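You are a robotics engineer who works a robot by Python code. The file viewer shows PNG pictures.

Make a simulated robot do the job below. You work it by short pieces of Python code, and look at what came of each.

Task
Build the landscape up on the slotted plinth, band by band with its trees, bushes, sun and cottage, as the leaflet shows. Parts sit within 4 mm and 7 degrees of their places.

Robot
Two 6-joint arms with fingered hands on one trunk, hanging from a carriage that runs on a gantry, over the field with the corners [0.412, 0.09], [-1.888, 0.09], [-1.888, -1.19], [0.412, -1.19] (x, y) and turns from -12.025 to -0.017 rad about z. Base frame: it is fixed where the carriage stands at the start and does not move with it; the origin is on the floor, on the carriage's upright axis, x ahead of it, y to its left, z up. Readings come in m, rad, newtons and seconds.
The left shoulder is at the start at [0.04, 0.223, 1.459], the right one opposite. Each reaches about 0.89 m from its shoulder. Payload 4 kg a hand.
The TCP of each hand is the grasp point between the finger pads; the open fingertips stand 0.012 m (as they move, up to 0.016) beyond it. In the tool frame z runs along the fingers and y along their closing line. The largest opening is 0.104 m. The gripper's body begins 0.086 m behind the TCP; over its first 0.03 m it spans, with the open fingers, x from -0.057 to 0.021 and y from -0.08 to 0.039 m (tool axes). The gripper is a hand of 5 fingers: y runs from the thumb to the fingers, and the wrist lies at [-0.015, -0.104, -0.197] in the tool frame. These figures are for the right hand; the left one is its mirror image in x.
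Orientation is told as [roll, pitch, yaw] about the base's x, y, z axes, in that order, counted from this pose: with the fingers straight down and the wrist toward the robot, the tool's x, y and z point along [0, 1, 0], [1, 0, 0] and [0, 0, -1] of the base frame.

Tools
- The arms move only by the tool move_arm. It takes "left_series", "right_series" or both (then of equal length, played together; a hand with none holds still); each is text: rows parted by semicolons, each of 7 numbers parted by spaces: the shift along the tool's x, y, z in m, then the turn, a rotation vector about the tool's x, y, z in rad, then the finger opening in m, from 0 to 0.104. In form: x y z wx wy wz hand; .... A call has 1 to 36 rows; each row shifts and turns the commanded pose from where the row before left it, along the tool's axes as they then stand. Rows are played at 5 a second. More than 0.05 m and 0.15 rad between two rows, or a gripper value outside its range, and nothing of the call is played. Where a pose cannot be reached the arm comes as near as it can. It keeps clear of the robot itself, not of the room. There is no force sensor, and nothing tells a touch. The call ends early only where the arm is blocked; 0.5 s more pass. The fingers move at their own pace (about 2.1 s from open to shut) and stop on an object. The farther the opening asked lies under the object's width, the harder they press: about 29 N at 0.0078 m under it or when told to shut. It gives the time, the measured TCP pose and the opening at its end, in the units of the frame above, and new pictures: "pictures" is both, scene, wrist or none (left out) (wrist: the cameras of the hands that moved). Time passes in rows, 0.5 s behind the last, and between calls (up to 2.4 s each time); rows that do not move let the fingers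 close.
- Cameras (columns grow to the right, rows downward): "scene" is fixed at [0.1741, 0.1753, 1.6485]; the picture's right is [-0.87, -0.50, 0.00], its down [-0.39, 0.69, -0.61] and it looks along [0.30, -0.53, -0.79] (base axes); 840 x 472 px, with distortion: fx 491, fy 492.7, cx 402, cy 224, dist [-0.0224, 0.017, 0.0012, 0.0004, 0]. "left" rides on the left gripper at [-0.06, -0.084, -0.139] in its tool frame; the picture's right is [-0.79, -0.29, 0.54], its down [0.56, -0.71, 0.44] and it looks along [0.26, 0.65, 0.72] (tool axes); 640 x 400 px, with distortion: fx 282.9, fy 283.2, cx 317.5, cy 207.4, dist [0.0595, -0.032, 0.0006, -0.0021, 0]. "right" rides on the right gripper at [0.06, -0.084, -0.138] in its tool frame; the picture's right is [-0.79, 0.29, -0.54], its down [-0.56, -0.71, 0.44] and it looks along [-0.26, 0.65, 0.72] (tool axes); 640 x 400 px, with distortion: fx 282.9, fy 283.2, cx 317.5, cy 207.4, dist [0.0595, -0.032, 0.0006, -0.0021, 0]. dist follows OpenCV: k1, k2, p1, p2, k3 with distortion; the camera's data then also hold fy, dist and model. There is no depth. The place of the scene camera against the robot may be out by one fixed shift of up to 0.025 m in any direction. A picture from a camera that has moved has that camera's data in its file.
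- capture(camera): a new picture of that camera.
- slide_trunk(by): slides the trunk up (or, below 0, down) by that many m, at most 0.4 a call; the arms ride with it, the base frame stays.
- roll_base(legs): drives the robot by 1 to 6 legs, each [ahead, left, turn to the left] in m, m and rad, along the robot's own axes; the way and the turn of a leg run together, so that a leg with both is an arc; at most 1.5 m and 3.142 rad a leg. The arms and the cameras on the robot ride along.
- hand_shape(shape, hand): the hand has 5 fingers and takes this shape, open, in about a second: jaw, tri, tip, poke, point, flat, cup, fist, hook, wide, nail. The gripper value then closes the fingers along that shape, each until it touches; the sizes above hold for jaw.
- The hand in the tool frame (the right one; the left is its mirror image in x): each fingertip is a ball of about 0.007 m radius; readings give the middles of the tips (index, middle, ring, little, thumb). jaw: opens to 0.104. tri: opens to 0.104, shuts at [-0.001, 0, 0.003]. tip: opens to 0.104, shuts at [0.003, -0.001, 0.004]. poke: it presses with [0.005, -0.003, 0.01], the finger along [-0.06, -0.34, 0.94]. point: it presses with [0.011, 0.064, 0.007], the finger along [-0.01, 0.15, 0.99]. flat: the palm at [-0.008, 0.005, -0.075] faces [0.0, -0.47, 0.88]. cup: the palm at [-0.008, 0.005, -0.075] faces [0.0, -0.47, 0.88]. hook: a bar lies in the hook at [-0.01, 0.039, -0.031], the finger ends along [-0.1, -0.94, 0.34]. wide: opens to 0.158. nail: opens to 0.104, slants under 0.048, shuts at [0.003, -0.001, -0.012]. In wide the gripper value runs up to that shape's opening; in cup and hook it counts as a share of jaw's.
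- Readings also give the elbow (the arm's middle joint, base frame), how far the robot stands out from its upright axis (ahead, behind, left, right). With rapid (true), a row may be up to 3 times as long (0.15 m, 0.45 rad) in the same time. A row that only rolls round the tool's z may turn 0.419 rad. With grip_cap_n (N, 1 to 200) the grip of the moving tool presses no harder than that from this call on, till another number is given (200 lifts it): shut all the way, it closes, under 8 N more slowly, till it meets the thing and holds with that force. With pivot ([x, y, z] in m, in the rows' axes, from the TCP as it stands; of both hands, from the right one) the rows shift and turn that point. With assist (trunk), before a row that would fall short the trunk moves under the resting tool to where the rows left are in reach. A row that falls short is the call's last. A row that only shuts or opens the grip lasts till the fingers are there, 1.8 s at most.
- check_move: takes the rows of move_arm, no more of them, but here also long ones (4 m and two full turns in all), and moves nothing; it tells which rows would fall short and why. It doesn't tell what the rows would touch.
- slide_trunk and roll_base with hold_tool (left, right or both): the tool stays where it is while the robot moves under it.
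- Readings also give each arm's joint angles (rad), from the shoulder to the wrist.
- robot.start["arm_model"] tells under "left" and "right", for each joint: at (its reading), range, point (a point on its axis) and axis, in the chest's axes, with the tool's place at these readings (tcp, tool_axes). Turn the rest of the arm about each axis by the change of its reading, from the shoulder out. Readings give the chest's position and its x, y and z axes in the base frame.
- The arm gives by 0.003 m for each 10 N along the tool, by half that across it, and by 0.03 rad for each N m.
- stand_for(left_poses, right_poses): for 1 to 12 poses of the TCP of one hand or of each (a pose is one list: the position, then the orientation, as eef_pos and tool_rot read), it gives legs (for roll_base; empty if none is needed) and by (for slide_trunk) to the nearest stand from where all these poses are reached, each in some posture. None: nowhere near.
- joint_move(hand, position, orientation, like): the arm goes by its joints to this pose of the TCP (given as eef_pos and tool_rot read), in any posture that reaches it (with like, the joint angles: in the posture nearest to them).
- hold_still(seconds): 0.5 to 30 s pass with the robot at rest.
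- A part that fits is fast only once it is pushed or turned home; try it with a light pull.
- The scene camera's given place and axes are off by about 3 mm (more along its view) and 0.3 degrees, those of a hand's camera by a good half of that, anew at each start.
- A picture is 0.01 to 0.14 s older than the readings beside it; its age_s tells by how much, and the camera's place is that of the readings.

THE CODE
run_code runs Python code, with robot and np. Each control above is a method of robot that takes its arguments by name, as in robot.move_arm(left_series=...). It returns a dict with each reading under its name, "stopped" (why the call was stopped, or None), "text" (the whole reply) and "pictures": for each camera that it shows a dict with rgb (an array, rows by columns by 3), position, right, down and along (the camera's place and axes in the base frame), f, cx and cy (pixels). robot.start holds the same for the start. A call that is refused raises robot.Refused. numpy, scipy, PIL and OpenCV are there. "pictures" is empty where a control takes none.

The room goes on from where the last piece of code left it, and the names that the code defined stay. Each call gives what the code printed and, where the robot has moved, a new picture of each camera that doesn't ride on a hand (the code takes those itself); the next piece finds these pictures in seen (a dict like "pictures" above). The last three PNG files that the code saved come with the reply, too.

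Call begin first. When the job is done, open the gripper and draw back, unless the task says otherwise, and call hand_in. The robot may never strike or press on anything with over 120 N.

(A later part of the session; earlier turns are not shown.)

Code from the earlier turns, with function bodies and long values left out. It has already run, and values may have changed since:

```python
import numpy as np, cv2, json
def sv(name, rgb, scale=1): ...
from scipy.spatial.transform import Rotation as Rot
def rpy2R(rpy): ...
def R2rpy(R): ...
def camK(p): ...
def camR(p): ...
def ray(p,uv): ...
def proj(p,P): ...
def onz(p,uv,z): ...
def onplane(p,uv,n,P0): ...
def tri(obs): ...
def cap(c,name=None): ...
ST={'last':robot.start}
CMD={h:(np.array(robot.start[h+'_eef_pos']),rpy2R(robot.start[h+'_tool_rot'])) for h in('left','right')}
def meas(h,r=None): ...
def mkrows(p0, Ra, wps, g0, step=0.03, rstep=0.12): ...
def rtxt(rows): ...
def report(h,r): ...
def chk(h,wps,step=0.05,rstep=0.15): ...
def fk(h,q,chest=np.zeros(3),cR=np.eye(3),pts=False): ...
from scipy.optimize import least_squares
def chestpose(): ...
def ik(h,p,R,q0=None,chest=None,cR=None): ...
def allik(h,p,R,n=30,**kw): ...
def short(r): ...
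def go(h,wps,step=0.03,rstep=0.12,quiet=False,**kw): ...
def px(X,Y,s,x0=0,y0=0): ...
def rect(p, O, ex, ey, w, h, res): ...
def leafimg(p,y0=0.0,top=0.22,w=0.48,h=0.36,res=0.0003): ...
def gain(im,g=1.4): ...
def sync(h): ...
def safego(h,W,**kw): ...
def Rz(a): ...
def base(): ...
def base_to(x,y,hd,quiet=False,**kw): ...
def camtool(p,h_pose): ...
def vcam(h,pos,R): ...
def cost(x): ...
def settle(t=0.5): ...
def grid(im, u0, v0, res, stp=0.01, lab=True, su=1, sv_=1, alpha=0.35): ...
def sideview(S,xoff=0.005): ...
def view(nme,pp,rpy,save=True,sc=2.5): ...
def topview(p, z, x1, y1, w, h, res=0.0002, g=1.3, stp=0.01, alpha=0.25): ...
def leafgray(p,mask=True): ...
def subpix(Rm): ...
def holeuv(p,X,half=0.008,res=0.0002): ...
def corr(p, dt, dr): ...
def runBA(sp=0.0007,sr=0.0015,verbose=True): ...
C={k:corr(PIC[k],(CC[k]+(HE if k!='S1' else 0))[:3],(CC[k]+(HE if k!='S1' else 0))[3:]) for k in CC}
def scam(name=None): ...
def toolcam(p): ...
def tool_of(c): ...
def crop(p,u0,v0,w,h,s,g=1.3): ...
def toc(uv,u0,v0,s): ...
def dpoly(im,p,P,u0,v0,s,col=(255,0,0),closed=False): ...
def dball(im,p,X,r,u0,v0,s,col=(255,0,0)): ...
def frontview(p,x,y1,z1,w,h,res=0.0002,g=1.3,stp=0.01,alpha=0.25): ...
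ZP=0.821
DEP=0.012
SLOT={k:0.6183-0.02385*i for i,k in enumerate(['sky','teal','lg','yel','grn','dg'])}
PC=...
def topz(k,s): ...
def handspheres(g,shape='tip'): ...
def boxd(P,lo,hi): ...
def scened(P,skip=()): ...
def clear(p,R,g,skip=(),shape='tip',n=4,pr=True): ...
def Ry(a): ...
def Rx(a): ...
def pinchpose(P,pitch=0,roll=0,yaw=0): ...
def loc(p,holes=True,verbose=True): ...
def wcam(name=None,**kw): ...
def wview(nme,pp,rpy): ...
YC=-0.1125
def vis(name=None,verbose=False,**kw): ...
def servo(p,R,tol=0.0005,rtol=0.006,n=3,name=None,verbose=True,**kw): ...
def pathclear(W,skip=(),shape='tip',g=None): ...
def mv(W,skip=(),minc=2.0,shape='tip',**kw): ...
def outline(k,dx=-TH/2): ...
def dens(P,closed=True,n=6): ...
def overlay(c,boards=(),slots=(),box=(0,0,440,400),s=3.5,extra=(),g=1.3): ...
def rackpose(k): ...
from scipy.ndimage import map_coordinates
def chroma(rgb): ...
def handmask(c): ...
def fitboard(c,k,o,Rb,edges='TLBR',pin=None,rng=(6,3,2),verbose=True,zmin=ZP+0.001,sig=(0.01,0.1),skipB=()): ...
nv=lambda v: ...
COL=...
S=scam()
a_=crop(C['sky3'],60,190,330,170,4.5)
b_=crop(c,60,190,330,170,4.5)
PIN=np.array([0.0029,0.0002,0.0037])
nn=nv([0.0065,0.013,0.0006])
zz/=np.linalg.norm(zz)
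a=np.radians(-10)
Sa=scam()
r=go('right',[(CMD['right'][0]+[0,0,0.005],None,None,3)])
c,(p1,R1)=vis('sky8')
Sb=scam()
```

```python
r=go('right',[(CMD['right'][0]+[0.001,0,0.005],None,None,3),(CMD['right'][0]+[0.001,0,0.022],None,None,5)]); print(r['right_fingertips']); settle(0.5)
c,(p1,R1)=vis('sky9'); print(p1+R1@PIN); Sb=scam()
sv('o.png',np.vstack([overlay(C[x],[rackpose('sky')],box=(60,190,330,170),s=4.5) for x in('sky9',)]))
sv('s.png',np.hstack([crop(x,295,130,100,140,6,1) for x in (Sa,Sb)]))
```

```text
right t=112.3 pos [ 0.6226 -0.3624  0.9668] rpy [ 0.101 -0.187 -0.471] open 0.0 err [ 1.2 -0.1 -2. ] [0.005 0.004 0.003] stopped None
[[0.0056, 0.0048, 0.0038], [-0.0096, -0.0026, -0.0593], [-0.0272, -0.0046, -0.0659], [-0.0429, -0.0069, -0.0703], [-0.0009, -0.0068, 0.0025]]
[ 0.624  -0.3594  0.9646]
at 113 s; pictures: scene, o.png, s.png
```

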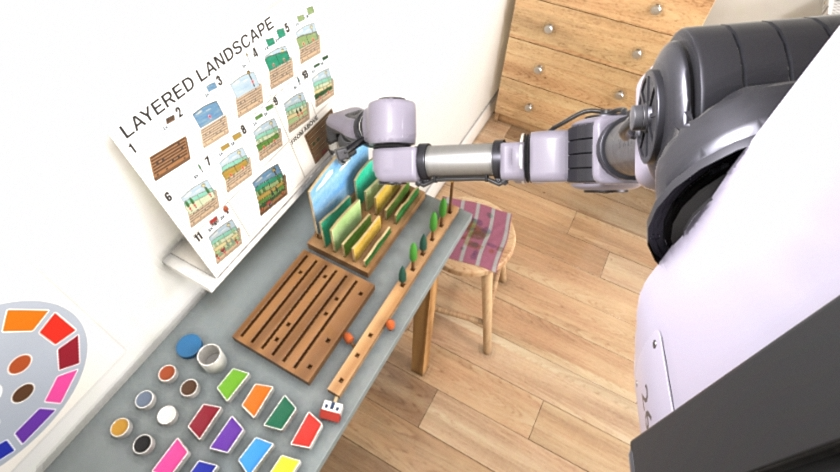

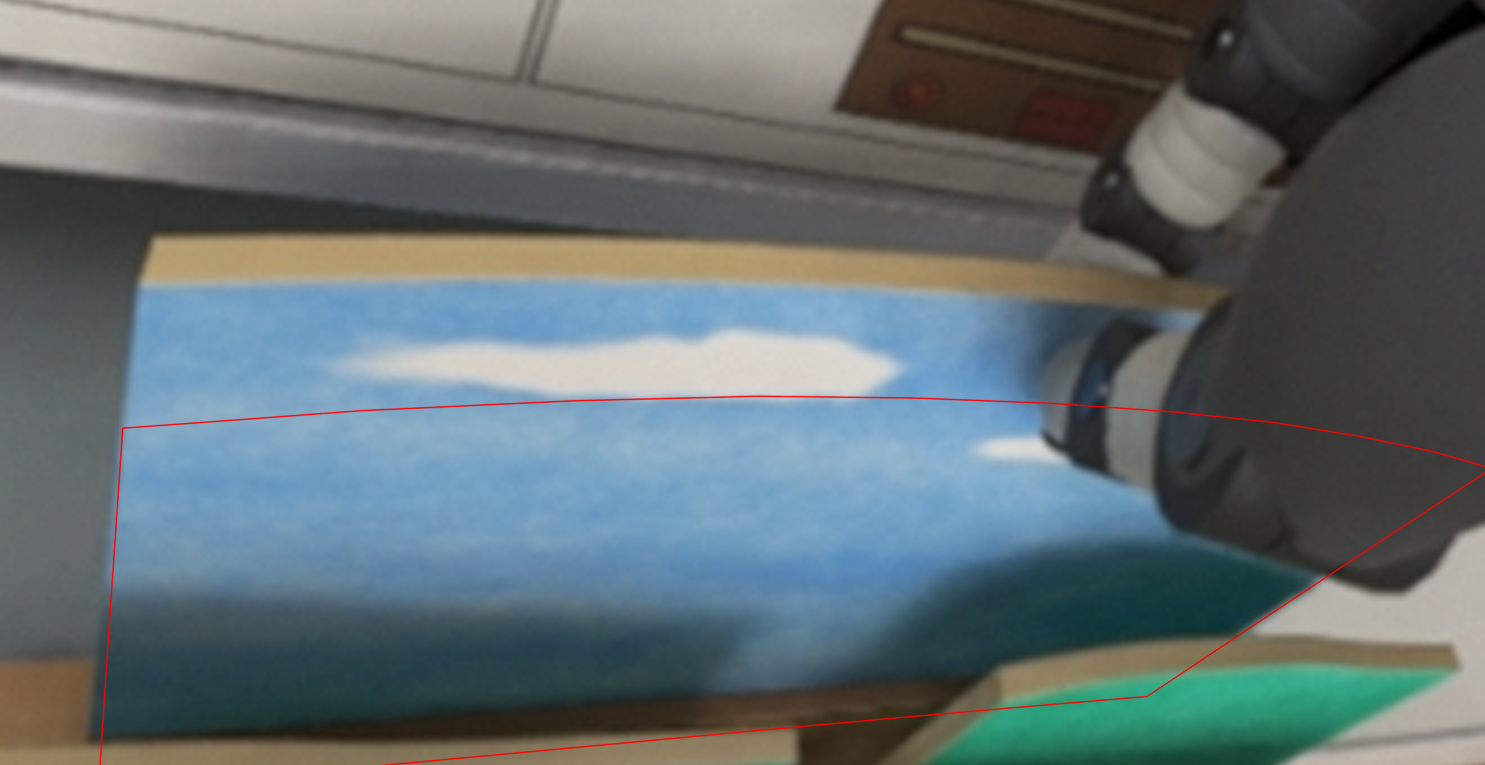

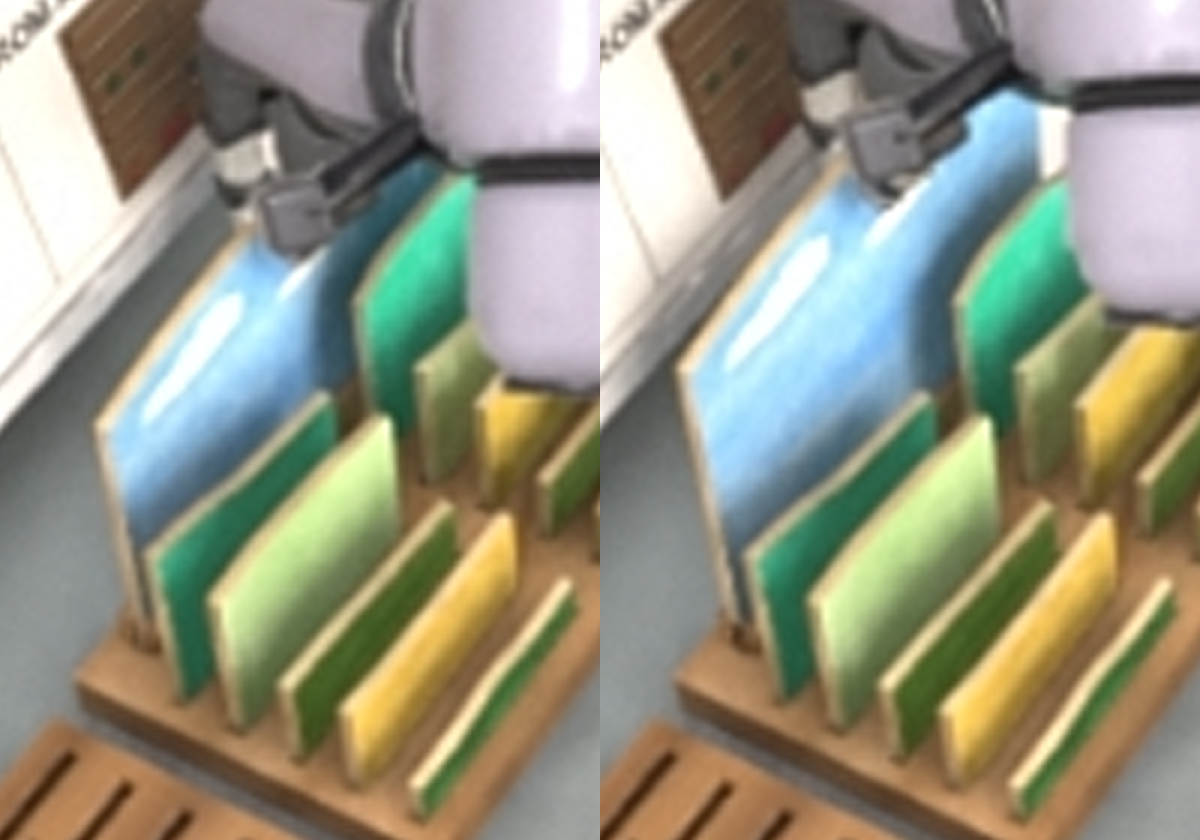

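```python
p7,R7=tool_of(C['sky7'])
HELD=(R7.T@(np.array([0.6228,-0.3603,ZP-DEP])-p7),R7.T@Ry(-0.012))   # board pose in tool axes
def heldworld(p,R): return p+R@HELD[0],R@HELD[1]
def toolfor(o,Rb=np.eye(3)):
    R=Rb@HELD[1].T; return np.array(o)-R@HELD[0],R
p,R=CMD['right']
mv([(p+[-0.003,0,0.008],None),(p+[-0.004,0.02,0.008],None,None,3),(p+[-0.004,0.23,0.008],None),(p+[-0.004,0.248,0.008],None,None,3)],skip=['sky'],step=0.014)
PC['sky']['pos']=None; settle(0.5)
c,(p1,R1)=vis('sky10',verbose=True); o,Rb=heldworld(p1,R1); print(o)
o,Rb=fitboard(c,'sky',o,Rb,pin=p1+R1@PIN,sig=(0.003,0.1))
sv('o.png',overlay(c,[('sky',o,Rb)],[SLOT['sky']],box=(40,170,400,230),s=4))
S=scam(); sv('s.png',overlay(S,[('sky',o,Rb)],[SLOT['sky']],box=(200,190,150,170),s=6,g=1))
```

```text
path clearance (13.3, 'leaflet', 'index0')
right t=117.5 pos [ 0.6183 -0.1146  0.9785] rpy [ 0.099 -0.189 -0.471] open 0.0 err [ 0.9 -0.3  1.7] [0.003 0.003 0.002] stopped None
loc: leaf 21 holes [] corr [ 0.9  0.  -0.5  0.1  0.8 -0. ] rms 0.1
[ 0.6194 -0.1126  0.8464]
fit sky {'T': 11, 'L': 21, 'B': 21, 'R': 0} rms 0.25 out 0 bottom [ 0.6215 -0.1099  0.846 ] rpy deg [ 1.2 -1.6 -0.3]
at 118 s; pictures: scene, o.png, s.png
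```

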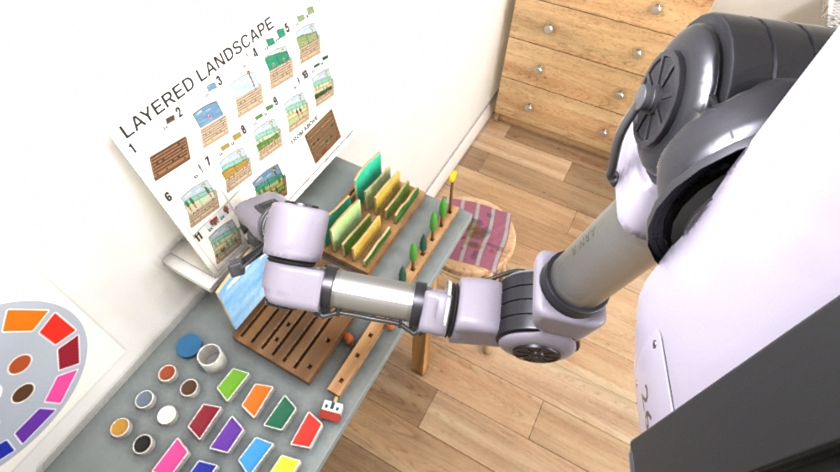

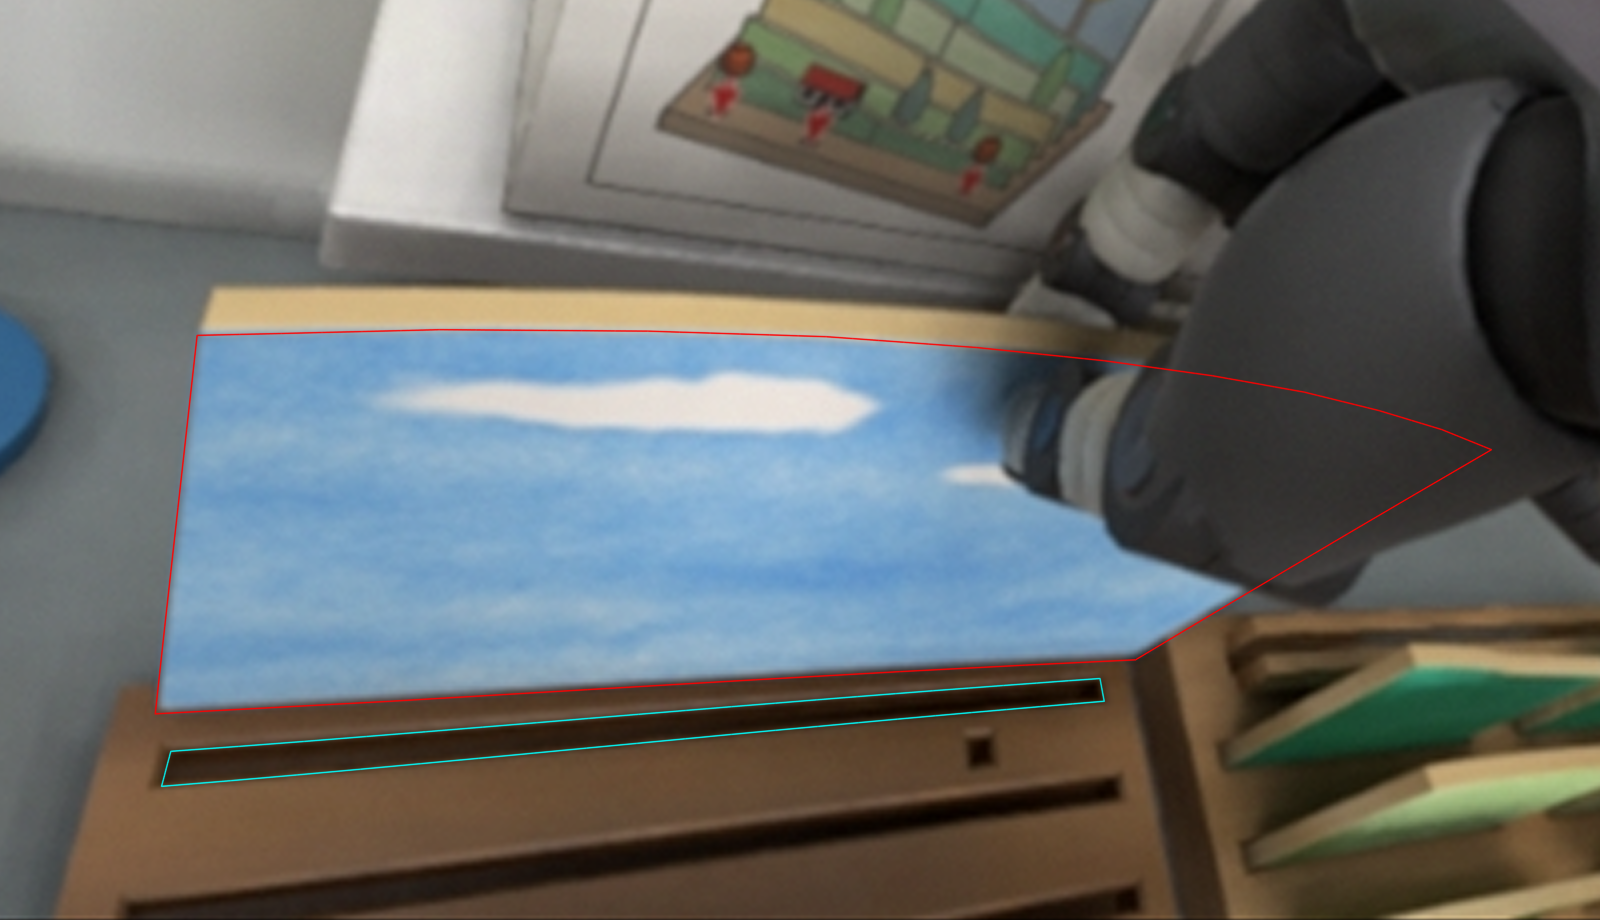

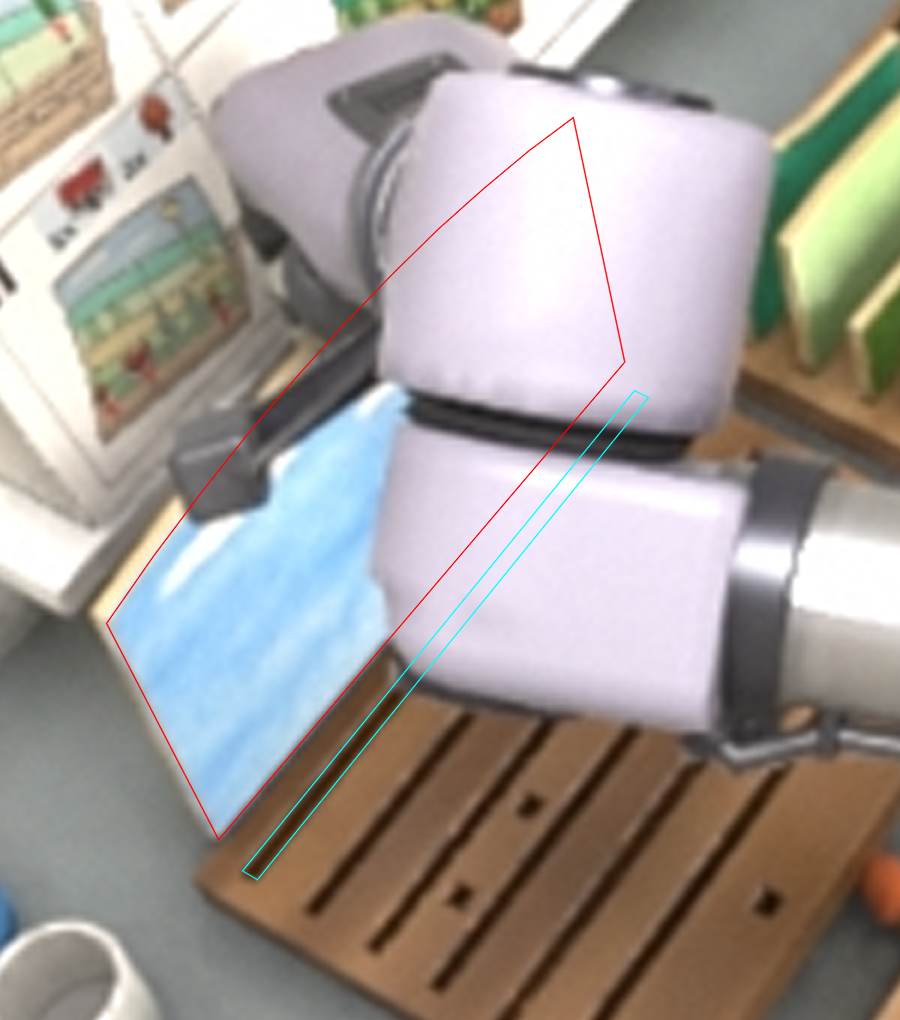

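```python
def handmask(c):
    m=np.zeros((400,640),'u1')
    cv2.fillPoly(m,[np.array([[288,246],[298,228],[322,195],[335,170],[378,135],[390,118],[640,118],[640,400],[500,400],[440,316],[421,300],[385,316],[373,326],[320,311],[312,303],[287,291],[287,270]])],1)
    return m
def edgepts(c,U,Nn,rr,col,hm):
    ch,_=chroma(c['rgb']); rgb=c['rgb'].astype('f4'); H,W_=hm.shape; ts=np.arange(-rr-3,rr+3.01,0.25); out=np.full(len(U),np.nan)
    for i in range(len(U)):
        L=U[i]+ts[:,None]*Nn[i]
        if L.min()<1 or L[:,0].max()>W_-2 or L[:,1].max()>H-2 or hm[L[:,1].astype(int),L[:,0].astype(int)].any(): continue
        sgn=np.stack([map_coordinates(ch[...,j],[L[:,1],L[:,0]],order=1) for j in range(3)],1)@col
        d=sgn[:-8]-sgn[8:]; tt=ts[4:-4]; d=np.where(np.abs(tt)<=rr,d,-1); j=np.argmax(d)
        if d[j]<0.012 or d[j-1]<-0.5 or d[j+1]<-0.5: continue
        t0=tt[j]; T=np.array([-Nn[i][1],Nn[i][0]])
        for it in range(2):
            t2=t0+np.arange(-2.25,2.26,0.25); A=0
            for w in(-1,0,1):
                L=U[i]+t2[:,None]*Nn[i]+w*T; A=A+np.stack([map_coordinates(rgb[...,j],[L[:,1],L[:,0]],order=1) for j in range(3)],1)/3
            a_,b_=A[:2].mean(0),A[-2:].mean(0); dd=a_-b_
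            if dd@dd<60: t0=np.nan;break
            f=np.clip((A-b_)@dd/(dd@dd),0,1); t0=t2[0]-0.125+f.sum()*0.25
        out[i]=t0
    return out
def fitboard(cs,k,o,Rb,edges='TLBR',pin=None,rng=(6,3,2),verbose=True,zmin=ZP+0.001,sig=(0.003,0.1),masks=None):
    if isinstance(cs,dict): cs=[cs]
    O=outline(k); v=PC[k]; segs={'T':O[:11],'R':O[10:12],'B':O[11:13],'L':O[[12,0]]}; pts=[];tan=[];tag=[]
    for e in edges:
        n_=3 if e=='T' else int(np.clip(np.linalg.norm(segs[e][0]-segs[e][1])/0.003,10,30))
        P=dens(segs[e],False,n_); T=np.gradient(P,axis=0); pts+=list(P[2:-2]); tan+=list(T[2:-2]); tag+=[e]*(len(P)-4)
    pts=np.array(pts);tan=np.array(tan);tag=np.array(tag); cen=O.mean(0); piv=cen if pin is None else Rb.T@(pin-o)
    def pose(x):
        R=Rb@Rot.from_rotvec(x[3:]).as_matrix(); return o+Rb@piv+Rb@x[:3]-R@piv,R
    x=np.zeros(6)
    for rr in rng:
        o1,R1=pose(x); W=o1+pts@R1.T; D=[]
        for ci,c in enumerate(cs):
            hm=handmask(c) if c['rgb'].shape[0]==400 else masks
            U=proj(c,W); T=proj(c,W+tan@R1.T*0.1)-U; T/=np.linalg.norm(T,axis=1)[:,None]; Nn=np.c_[T[:,1],-T[:,0]]
            Nn*=np.sign(((U-proj(c,o1+(pts+0.05*(cen-pts))@R1.T))*Nn).sum(1))[:,None]
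            t=edgepts(c,U,Nn,rr if c['rgb'].shape[0]==400 else min(rr,3),COL[v['band']],hm); ok=np.where(np.isfinite(t)&(W[:,2]>zmin))[0]
            if len(ok): D.append((c,ok,U[ok]+t[ok,None]*Nn[ok],Nn[ok]))
        def res(x):
            o1,R1=pose(x); return [((proj(c,o1+pts[ok]@R1.T)-tg)*N_).sum(1) for c,ok,tg,N_ in D]
        def f(x): return np.r_[np.concatenate([e/np.where(tag[d[1]]=='T',0.8,0.4) for e,d in zip(res(x),D)]),x[0]/(sig[0] if pin is None else 0.0007),x[1:3]/sig[0],x[3:]/sig[1]]
        s=least_squares(f,x,loss='cauchy',f_scale=1.5,x_scale=[1e-3]*3+[1e-2]*3); x=s.x
    o1,R1=pose(x)
    if verbose:
        for e,d in zip(res(x),D):
            inl=np.abs(e)<0.8; print('  fit',k,{t:(int(((tag[d[1]]==t)&inl).sum()),float(np.round(np.median(e[tag[d[1]]==t]),2)) if (tag[d[1]]==t).any() else None) for t in edges},'out',int((~inl).sum()))
        print('  bottom',o1,'rpy deg',np.round(np.degrees(Rot.from_matrix(R1).as_euler('xyz')),1),'shift',np.round(x[:3]*1000,1))
    return o1,R1
def armmask():
    # scene pixels covered by the right arm (rough spheres)
    r=ST['last']; p,R,P=fk('right',r['right_joint angles'],*chestpose(),True); S_,rad,_=handspheres(0.003); m=np.zeros((472,840),'u1'); sc=C['S1']
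    pts=[(x,rr+0.004) for x,rr in zip(p+S_@R.T,rad)]+[(P[4]+(P[5]-P[4])*t,0.062) for t in np.linspace(0,1,8)]+[(P[5],0.085),(P[6],0.075)]
    for x,rr in pts:
        u=proj(sc,x)[0]; cv2.circle(m,(int(u[0]),int(u[1])),int(rr*491/np.linalg.norm(x-sc['position']))+1,1,-1)
    return m
o0,Rb0=heldworld(p1,R1)
o,Rb=fitboard(c,'sky',o0,Rb0,pin=p1+R1@PIN)
o,Rb=fitboard([c,S],'sky',o0,Rb0,pin=p1+R1@PIN,masks=armmask())
sv('o.png',overlay(c,[('sky',o,Rb)],[SLOT['sky']],box=(40,170,400,230),s=4))
```

```text
fit sky {'T': (11, 0.04), 'L': (27, 0.0), 'B': (27, -0.02), 'R': (7, 0.02)} out 0
  bottom [ 0.6225 -0.1102  0.8458] rpy deg [ 1.2 -1.9 -0.1] shift [ 0.4 -0.2 -0.6]
  fit sky {'T': (11, 0.15), 'L': (27, 0.03), 'B': (27, -0.02), 'R': (7, -0.25)} out 0
  fit sky {'T': (2, 0.07), 'L': (27, -0.22), 'B': (11, 0.06), 'R': (0, None)} out 0
  bottom [ 0.623  -0.11    0.8439] rpy deg [ 1.2 -1.7 -0.3] shift [ 1.3  0.  -2.5]
at 118 s; pictures: o.png
```

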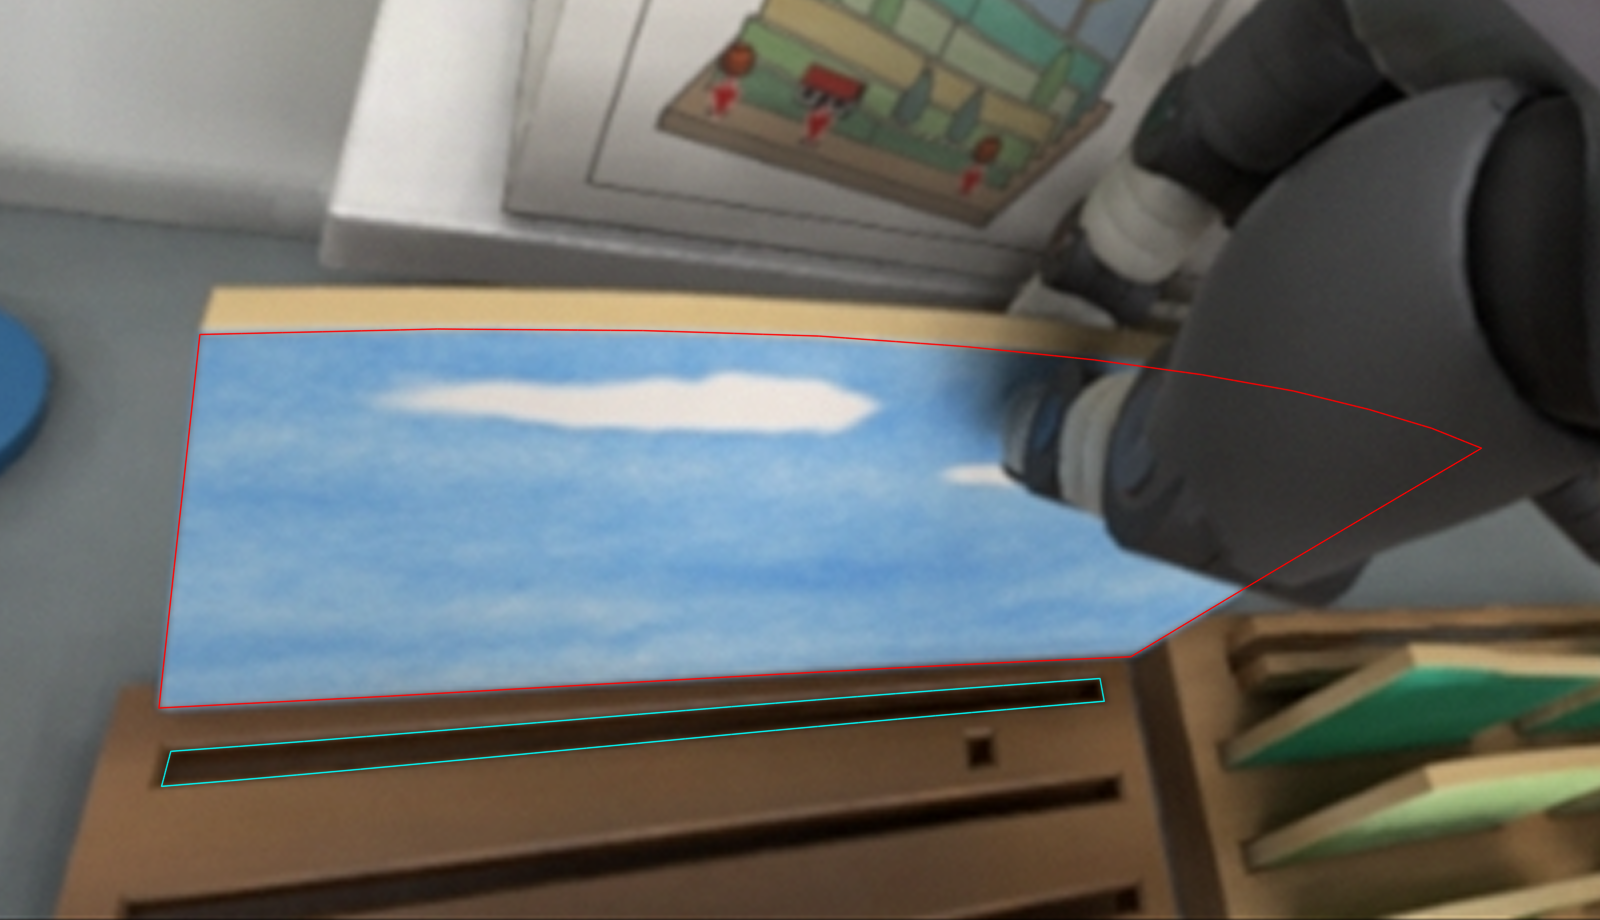

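```python
HM=cv2.dilate(handmask(None),np.ones((9,9),'u1'))*255
def sethold(p,R,o,Rb):
    global HELD
    HELD=(R.T@(o-p),R.T@Rb)
def measure(k,name=None,scene=True,edges='TLBR',rng=(5,3,2),verbose=True,zmin=ZP+0.001):
    c,(p1,R1)=vis(name,verbose=verbose); o0,Rb0=heldworld(p1,R1)
    cs=[c,scam()] if scene else [c]
    o,Rb=fitboard(cs,k,o0,Rb0,pin=p1+R1@PIN,masks=armmask(),edges=edges,rng=rng,sig=(0.0015,0.06),verbose=verbose,zmin=zmin)
    sethold(p1,R1,o,Rb); CMD['right']=(p1,R1); return c,o,Rb
sethold(p1,R1,o,Rb); CMD['right']=(p1,R1)
tgt=np.array([SLOT['sky'],YC,ZP+0.006])
mv([toolfor(tgt+[0,0,0.01])+(None,3),toolfor(tgt)+(None,3)],step=0.006)
for i in range(3):
    c,o,Rb=measure('sky'); e=o-tgt; ang=Rot.from_matrix(Rb).as_rotvec()
    if np.abs(e[:2]).max()<0.0005 and np.abs(ang).max()<0.008: break
    if i<2: go('right',[toolfor(tgt)+(None,2)],quiet=True)
sv('o.png',overlay(c,[('sky',o,Rb)],[SLOT['sky']],box=(60,290,300,90),s=5.5))
```

```text
path clearance (13.7, 'leaflet', 'index0')
right t=119.5 pos [ 0.6177 -0.1136  0.9595] rpy [ 0.065 -0.174 -0.464] open 0.0 err [ 0.9  0.9 -2.2] [-0.005  0.002 -0.005] stopped None
loc: leaf 16 holes ['sun'] corr [ 0.2  1.2 -0.4 -1.4  0.5 -0.5] rms 0.13
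  fit sky {'T': (11, 0.12), 'L': (27, 0.04), 'B': (25, -0.05), 'R': (7, -0.18)} out 0
  fit sky {'T': (2, -0.18), 'L': (27, -0.27), 'B': (8, 0.51), 'R': (0, None)} out 1
  bottom [ 0.6186 -0.1117  0.826 ] rpy deg [ 0.4 -0.3 -0.3] shift [-0.4 -0.1  0.8]
loc: leaf 16 holes ['sun'] corr [ 1.  -0.5 -0.4  0.7  0.3  2. ] rms 0.29
  fit sky {'T': (11, 0.17), 'L': (27, 0.05), 'B': (23, -0.09), 'R': (7, -0.11)} out 0
  fit sky {'T': (2, 0.07), 'L': (26, -0.29), 'B': (8, 0.45), 'R': (0, None)} out 2
  bottom [ 0.6188 -0.1116  0.8263] rpy deg [ 0.1 -0.1  0. ] shift [ 0.1  0.  -0.3]
loc: leaf 17 holes ['sun'] corr [ 1.2  0.9 -0.7 -1.  -0.3 -0.5] rms 0.19
  fit sky {'T': (11, 0.1), 'L': (27, 0.04), 'B': (26, 0.0), 'R': (7, -0.19)} out 0
  fit sky {'T': (2, 0.16), 'L': (27, -0.15), 'B': (7, 0.11), 'R': (0, None)} out 1
  bottom [ 0.6185 -0.1121  0.8278] rpy deg [-0.1 -0.   0.1] shift [ 0. -0.  0.]
at 121 s; pictures: scene, o.png
```

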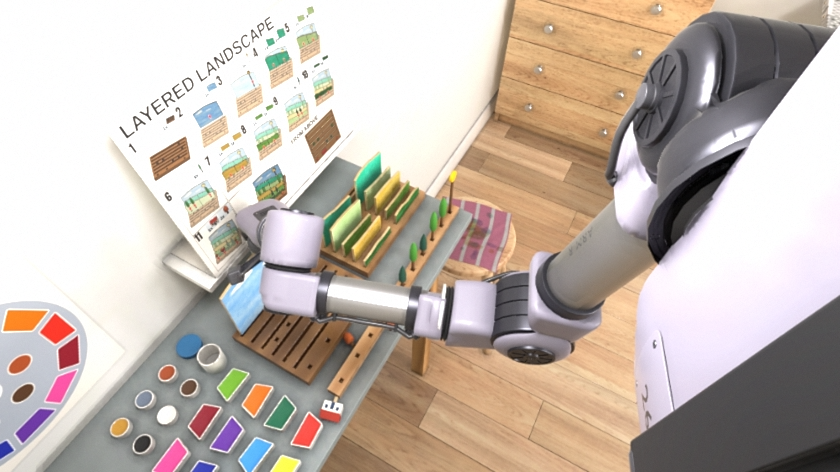

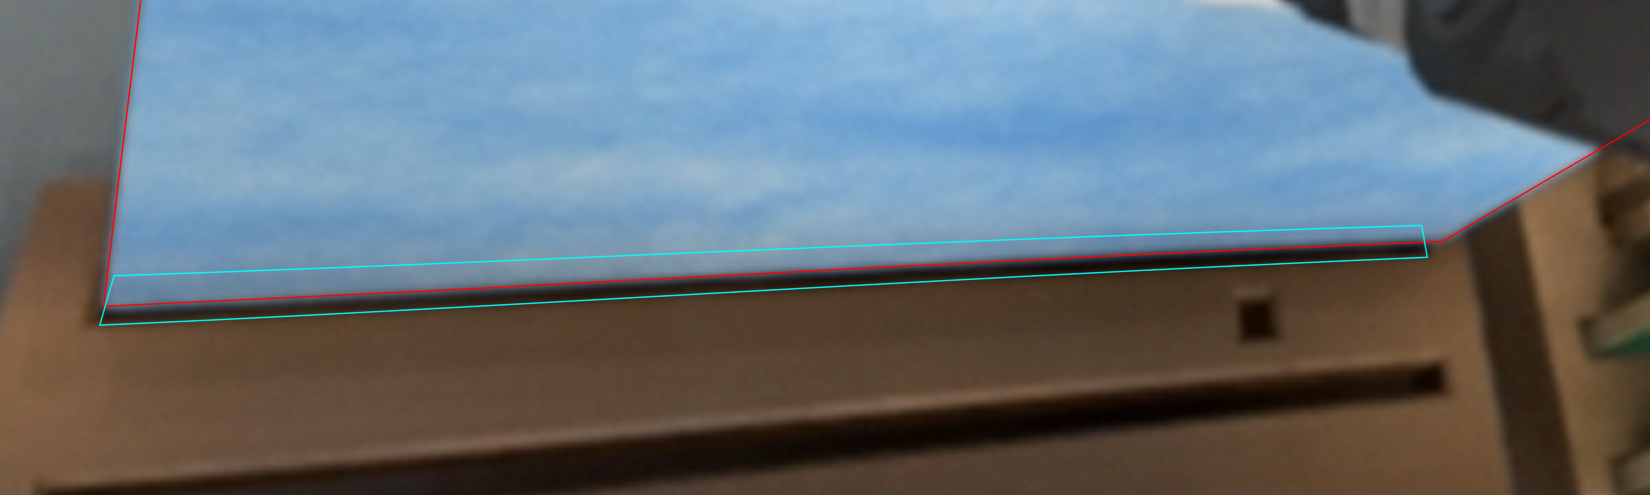

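```python
def slipcheck(k,name=None,edges='TLR'):
    c,(p1,R1)=vis(name); o0,Rb0=heldworld(p1,R1)
    o,Rb=fitboard([c],k,o0,Rb0,pin=p1+R1@PIN,edges=edges,rng=(4,2),sig=(0.002,0.04),zmin=ZP+0.003)
    print('  hand-cmd mm',np.round((p1-CMD['right'][0])*1000,1),'expected bottom',o0,'tips',ST['last']['right_fingertips'][0],ST['last']['right_fingertips'][4]); return c,o,Rb
go('right',[toolfor([SLOT['sky'],YC,ZP-0.005])+(None,6)],quiet=True)
c,o,Rb=slipcheck('sky')
sv('o.png',overlay(c,[('sky',o,Rb)],[SLOT['sky']],box=(60,220,300,160),s=5.5))
```

```text
fit sky {'T': (11, -0.0), 'L': (27, -0.01), 'R': (7, -0.05)} out 0
  bottom [ 0.619  -0.1127  0.818 ] rpy deg [-0.  -0.4 -0.3] shift [-0.1  0.2  0.2]
  hand-cmd mm [-0.1 -0.3  1.9] expected bottom [ 0.6185 -0.1129  0.8179] tips [0.0056, 0.0048, 0.0038] [-0.0006, -0.0062, 0.003]
at 122 s; pictures: scene, o.png
```

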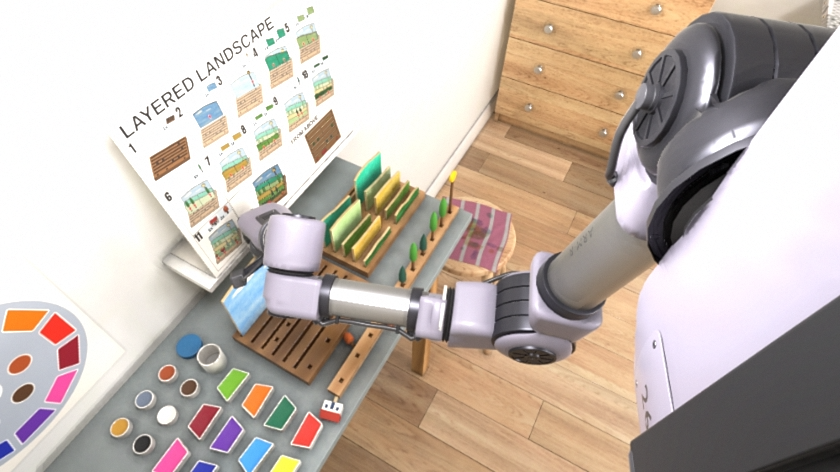

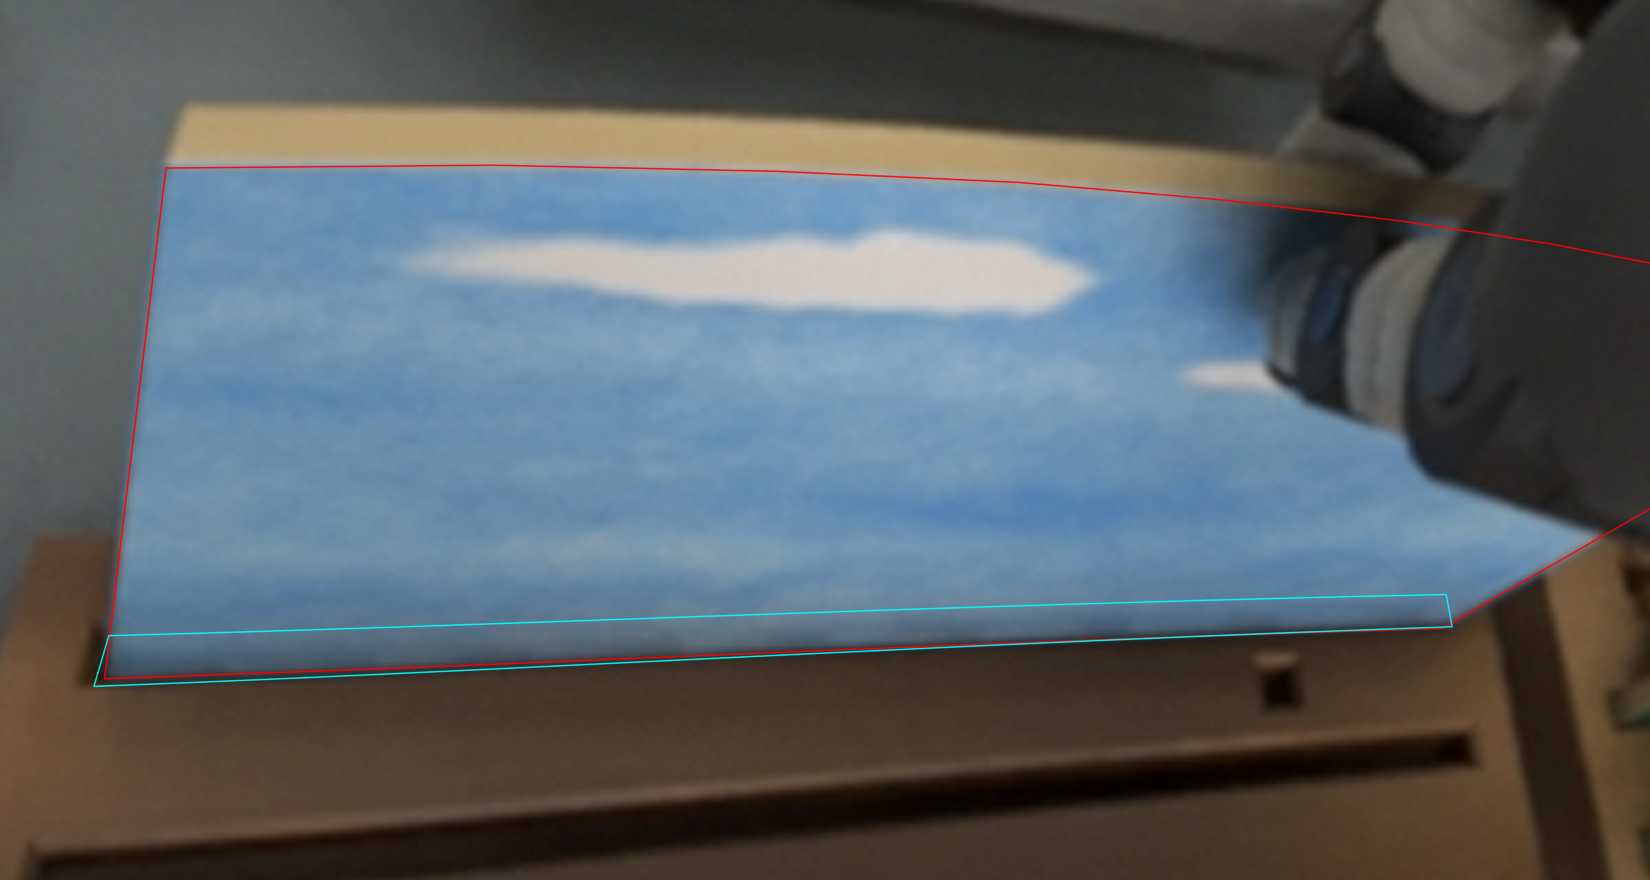

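```python
go('right',[(CMD['right'][0]+[0,0,-0.004],None,None,3)],quiet=True)
c,o,Rb=slipcheck('sky')
if o[2]<0.8155:
    go('right',[(CMD['right'][0]+[0,0,-0.004],None,None,3)],quiet=True)
    c,o,Rb=slipcheck('sky')
sv('o.png',overlay(c,[('sky',o,Rb)],[SLOT['sky']],box=(60,220,300,160),s=5.5))
```

```text
fit sky {'T': (11, -0.03), 'L': (26, 0.01), 'R': (7, -0.1)} out 0
  bottom [ 0.6188 -0.1125  0.8133] rpy deg [ 0.5 -0.3 -0.4] shift [-0.1  0.   0.1]
  hand-cmd mm [-0.1 -1.1  1.2] expected bottom [ 0.6181 -0.1138  0.8132] tips [0.0056, 0.0048, 0.0038] [-0.0003, -0.0083, 0.0042]
  fit sky {'T': (11, 0.01), 'L': (25, -0.01), 'R': (5, -0.12)} out 0
  bottom [ 0.6188 -0.1126  0.809 ] rpy deg [ 0.2 -0.  -0.3] shift [-0.1  0.   0.2]
  hand-cmd mm [ 0.6 -0.5  0.8] expected bottom [ 0.6189 -0.1131  0.8088] tips [0.0056, 0.0048, 0.0038] [-0.0003, -0.0083, 0.0042]
at 124 s; pictures: scene, o.png
```

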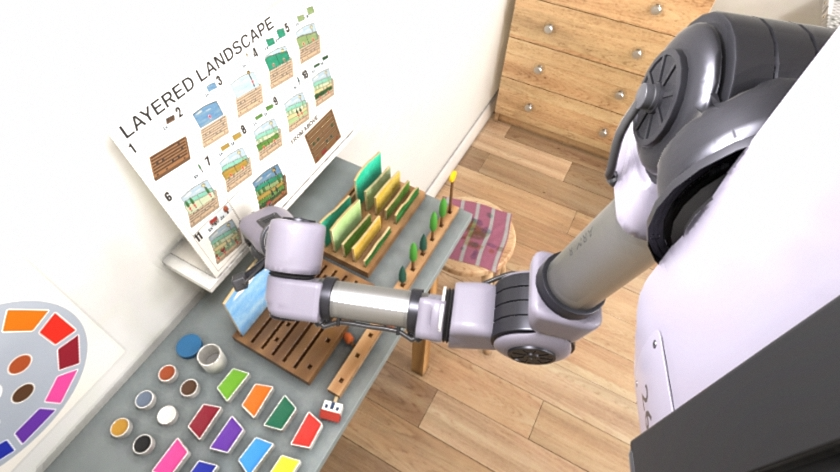

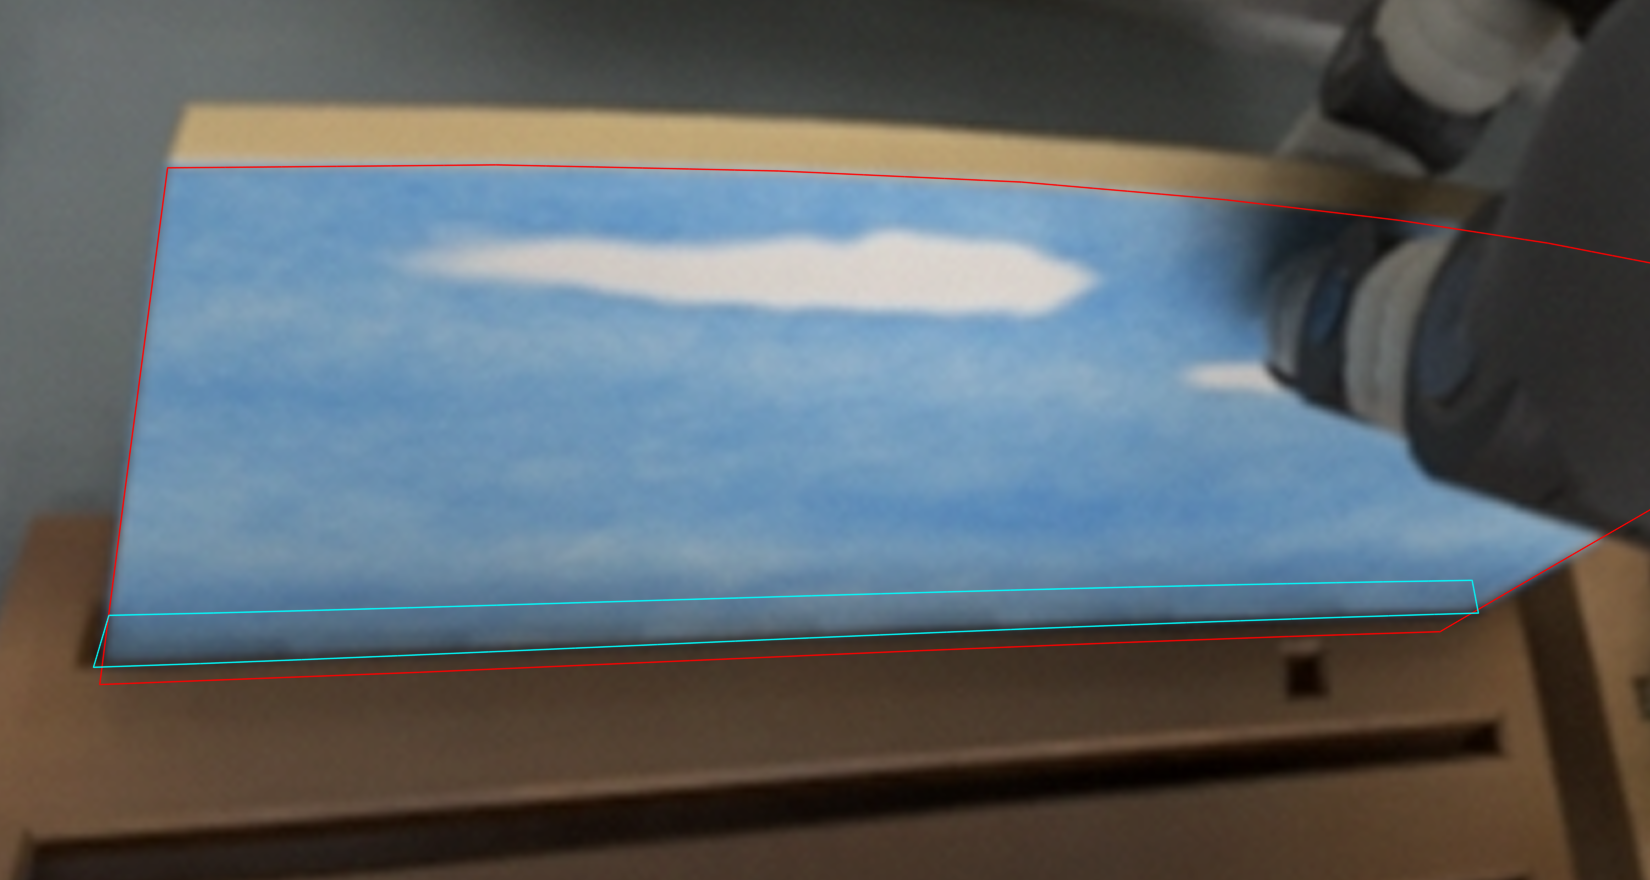

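```python
go('right',[(CMD['right'][0]+[0,0,-0.002],None,None,2)],quiet=True)
c,o,Rb=slipcheck('sky')
go('right',[(None,None,0.013,5)],quiet=True); print(ST['last']['right_fingertips'])
PC['sky']['pos']=PC['sky']['dest'].copy()
p,R=CMD['right']; mv([(p+[0,0,0.03],None,None,5),(p+[-0.06,-0.01,0.04],None)],skip=['sky'],step=0.015); settle(0.5)
c=wcam('sky_in'); S=scam()
o,Rb=fitboard([c,S],'sky',*rackpose('sky')[1:],edges='TLR',masks=armmask(),sig=(0.003,0.03))
sv('o.png',overlay(c,[rackpose('sky')],[SLOT['sky']],box=(20,100,420,280),s=3.8))
```

```text
fit sky {'T': (11, -0.02), 'L': (25, -0.0), 'R': (6, -0.08)} out 0
  bottom [ 0.6189 -0.1126  0.8088] rpy deg [ 0.1  0.2 -0.4] shift [-0.1 -0.   0.4]
  hand-cmd mm [ 1.  -0.3  2.4] expected bottom [ 0.6196 -0.1129  0.8084] tips [0.0056, 0.0048, 0.0038] [-0.0001, -0.0064, 0.0031]
[[0.0071, 0.0129, 0.0051], [-0.0096, -0.0035, -0.0466], [-0.0263, -0.0068, -0.0554], [-0.0417, -0.0103, -0.0615], [-0.0007, -0.0144, 0.0032]]
path clearance (5.8, 'ledge', 'index0')
right t=129.1 pos [ 0.5578 -0.1248  0.9806] rpy [ 0.061 -0.171 -0.454] open 0.0113 err [ 0.7 -0.4  0.5] [-0.002  0.     0.003] stopped None
loc: leaf 37 holes ['sun', 't1', 't2', 't3'] corr [ 0.7  0.5 -0.3  0.4 -0.6  0.7] rms 0.1
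  fit sky {'T': (19, 0.02), 'L': (26, 0.0), 'R': (0, None)} out 0
  fit sky {'T': (9, 0.05), 'L': (26, -0.03), 'R': (0, None)} out 4
  bottom [ 0.6213 -0.1125  0.8091] rpy deg [ 0.2 -0.1  0.2] shift [ 2.7 -0.3  0.1]
at 130 s; pictures: scene, o.png
```

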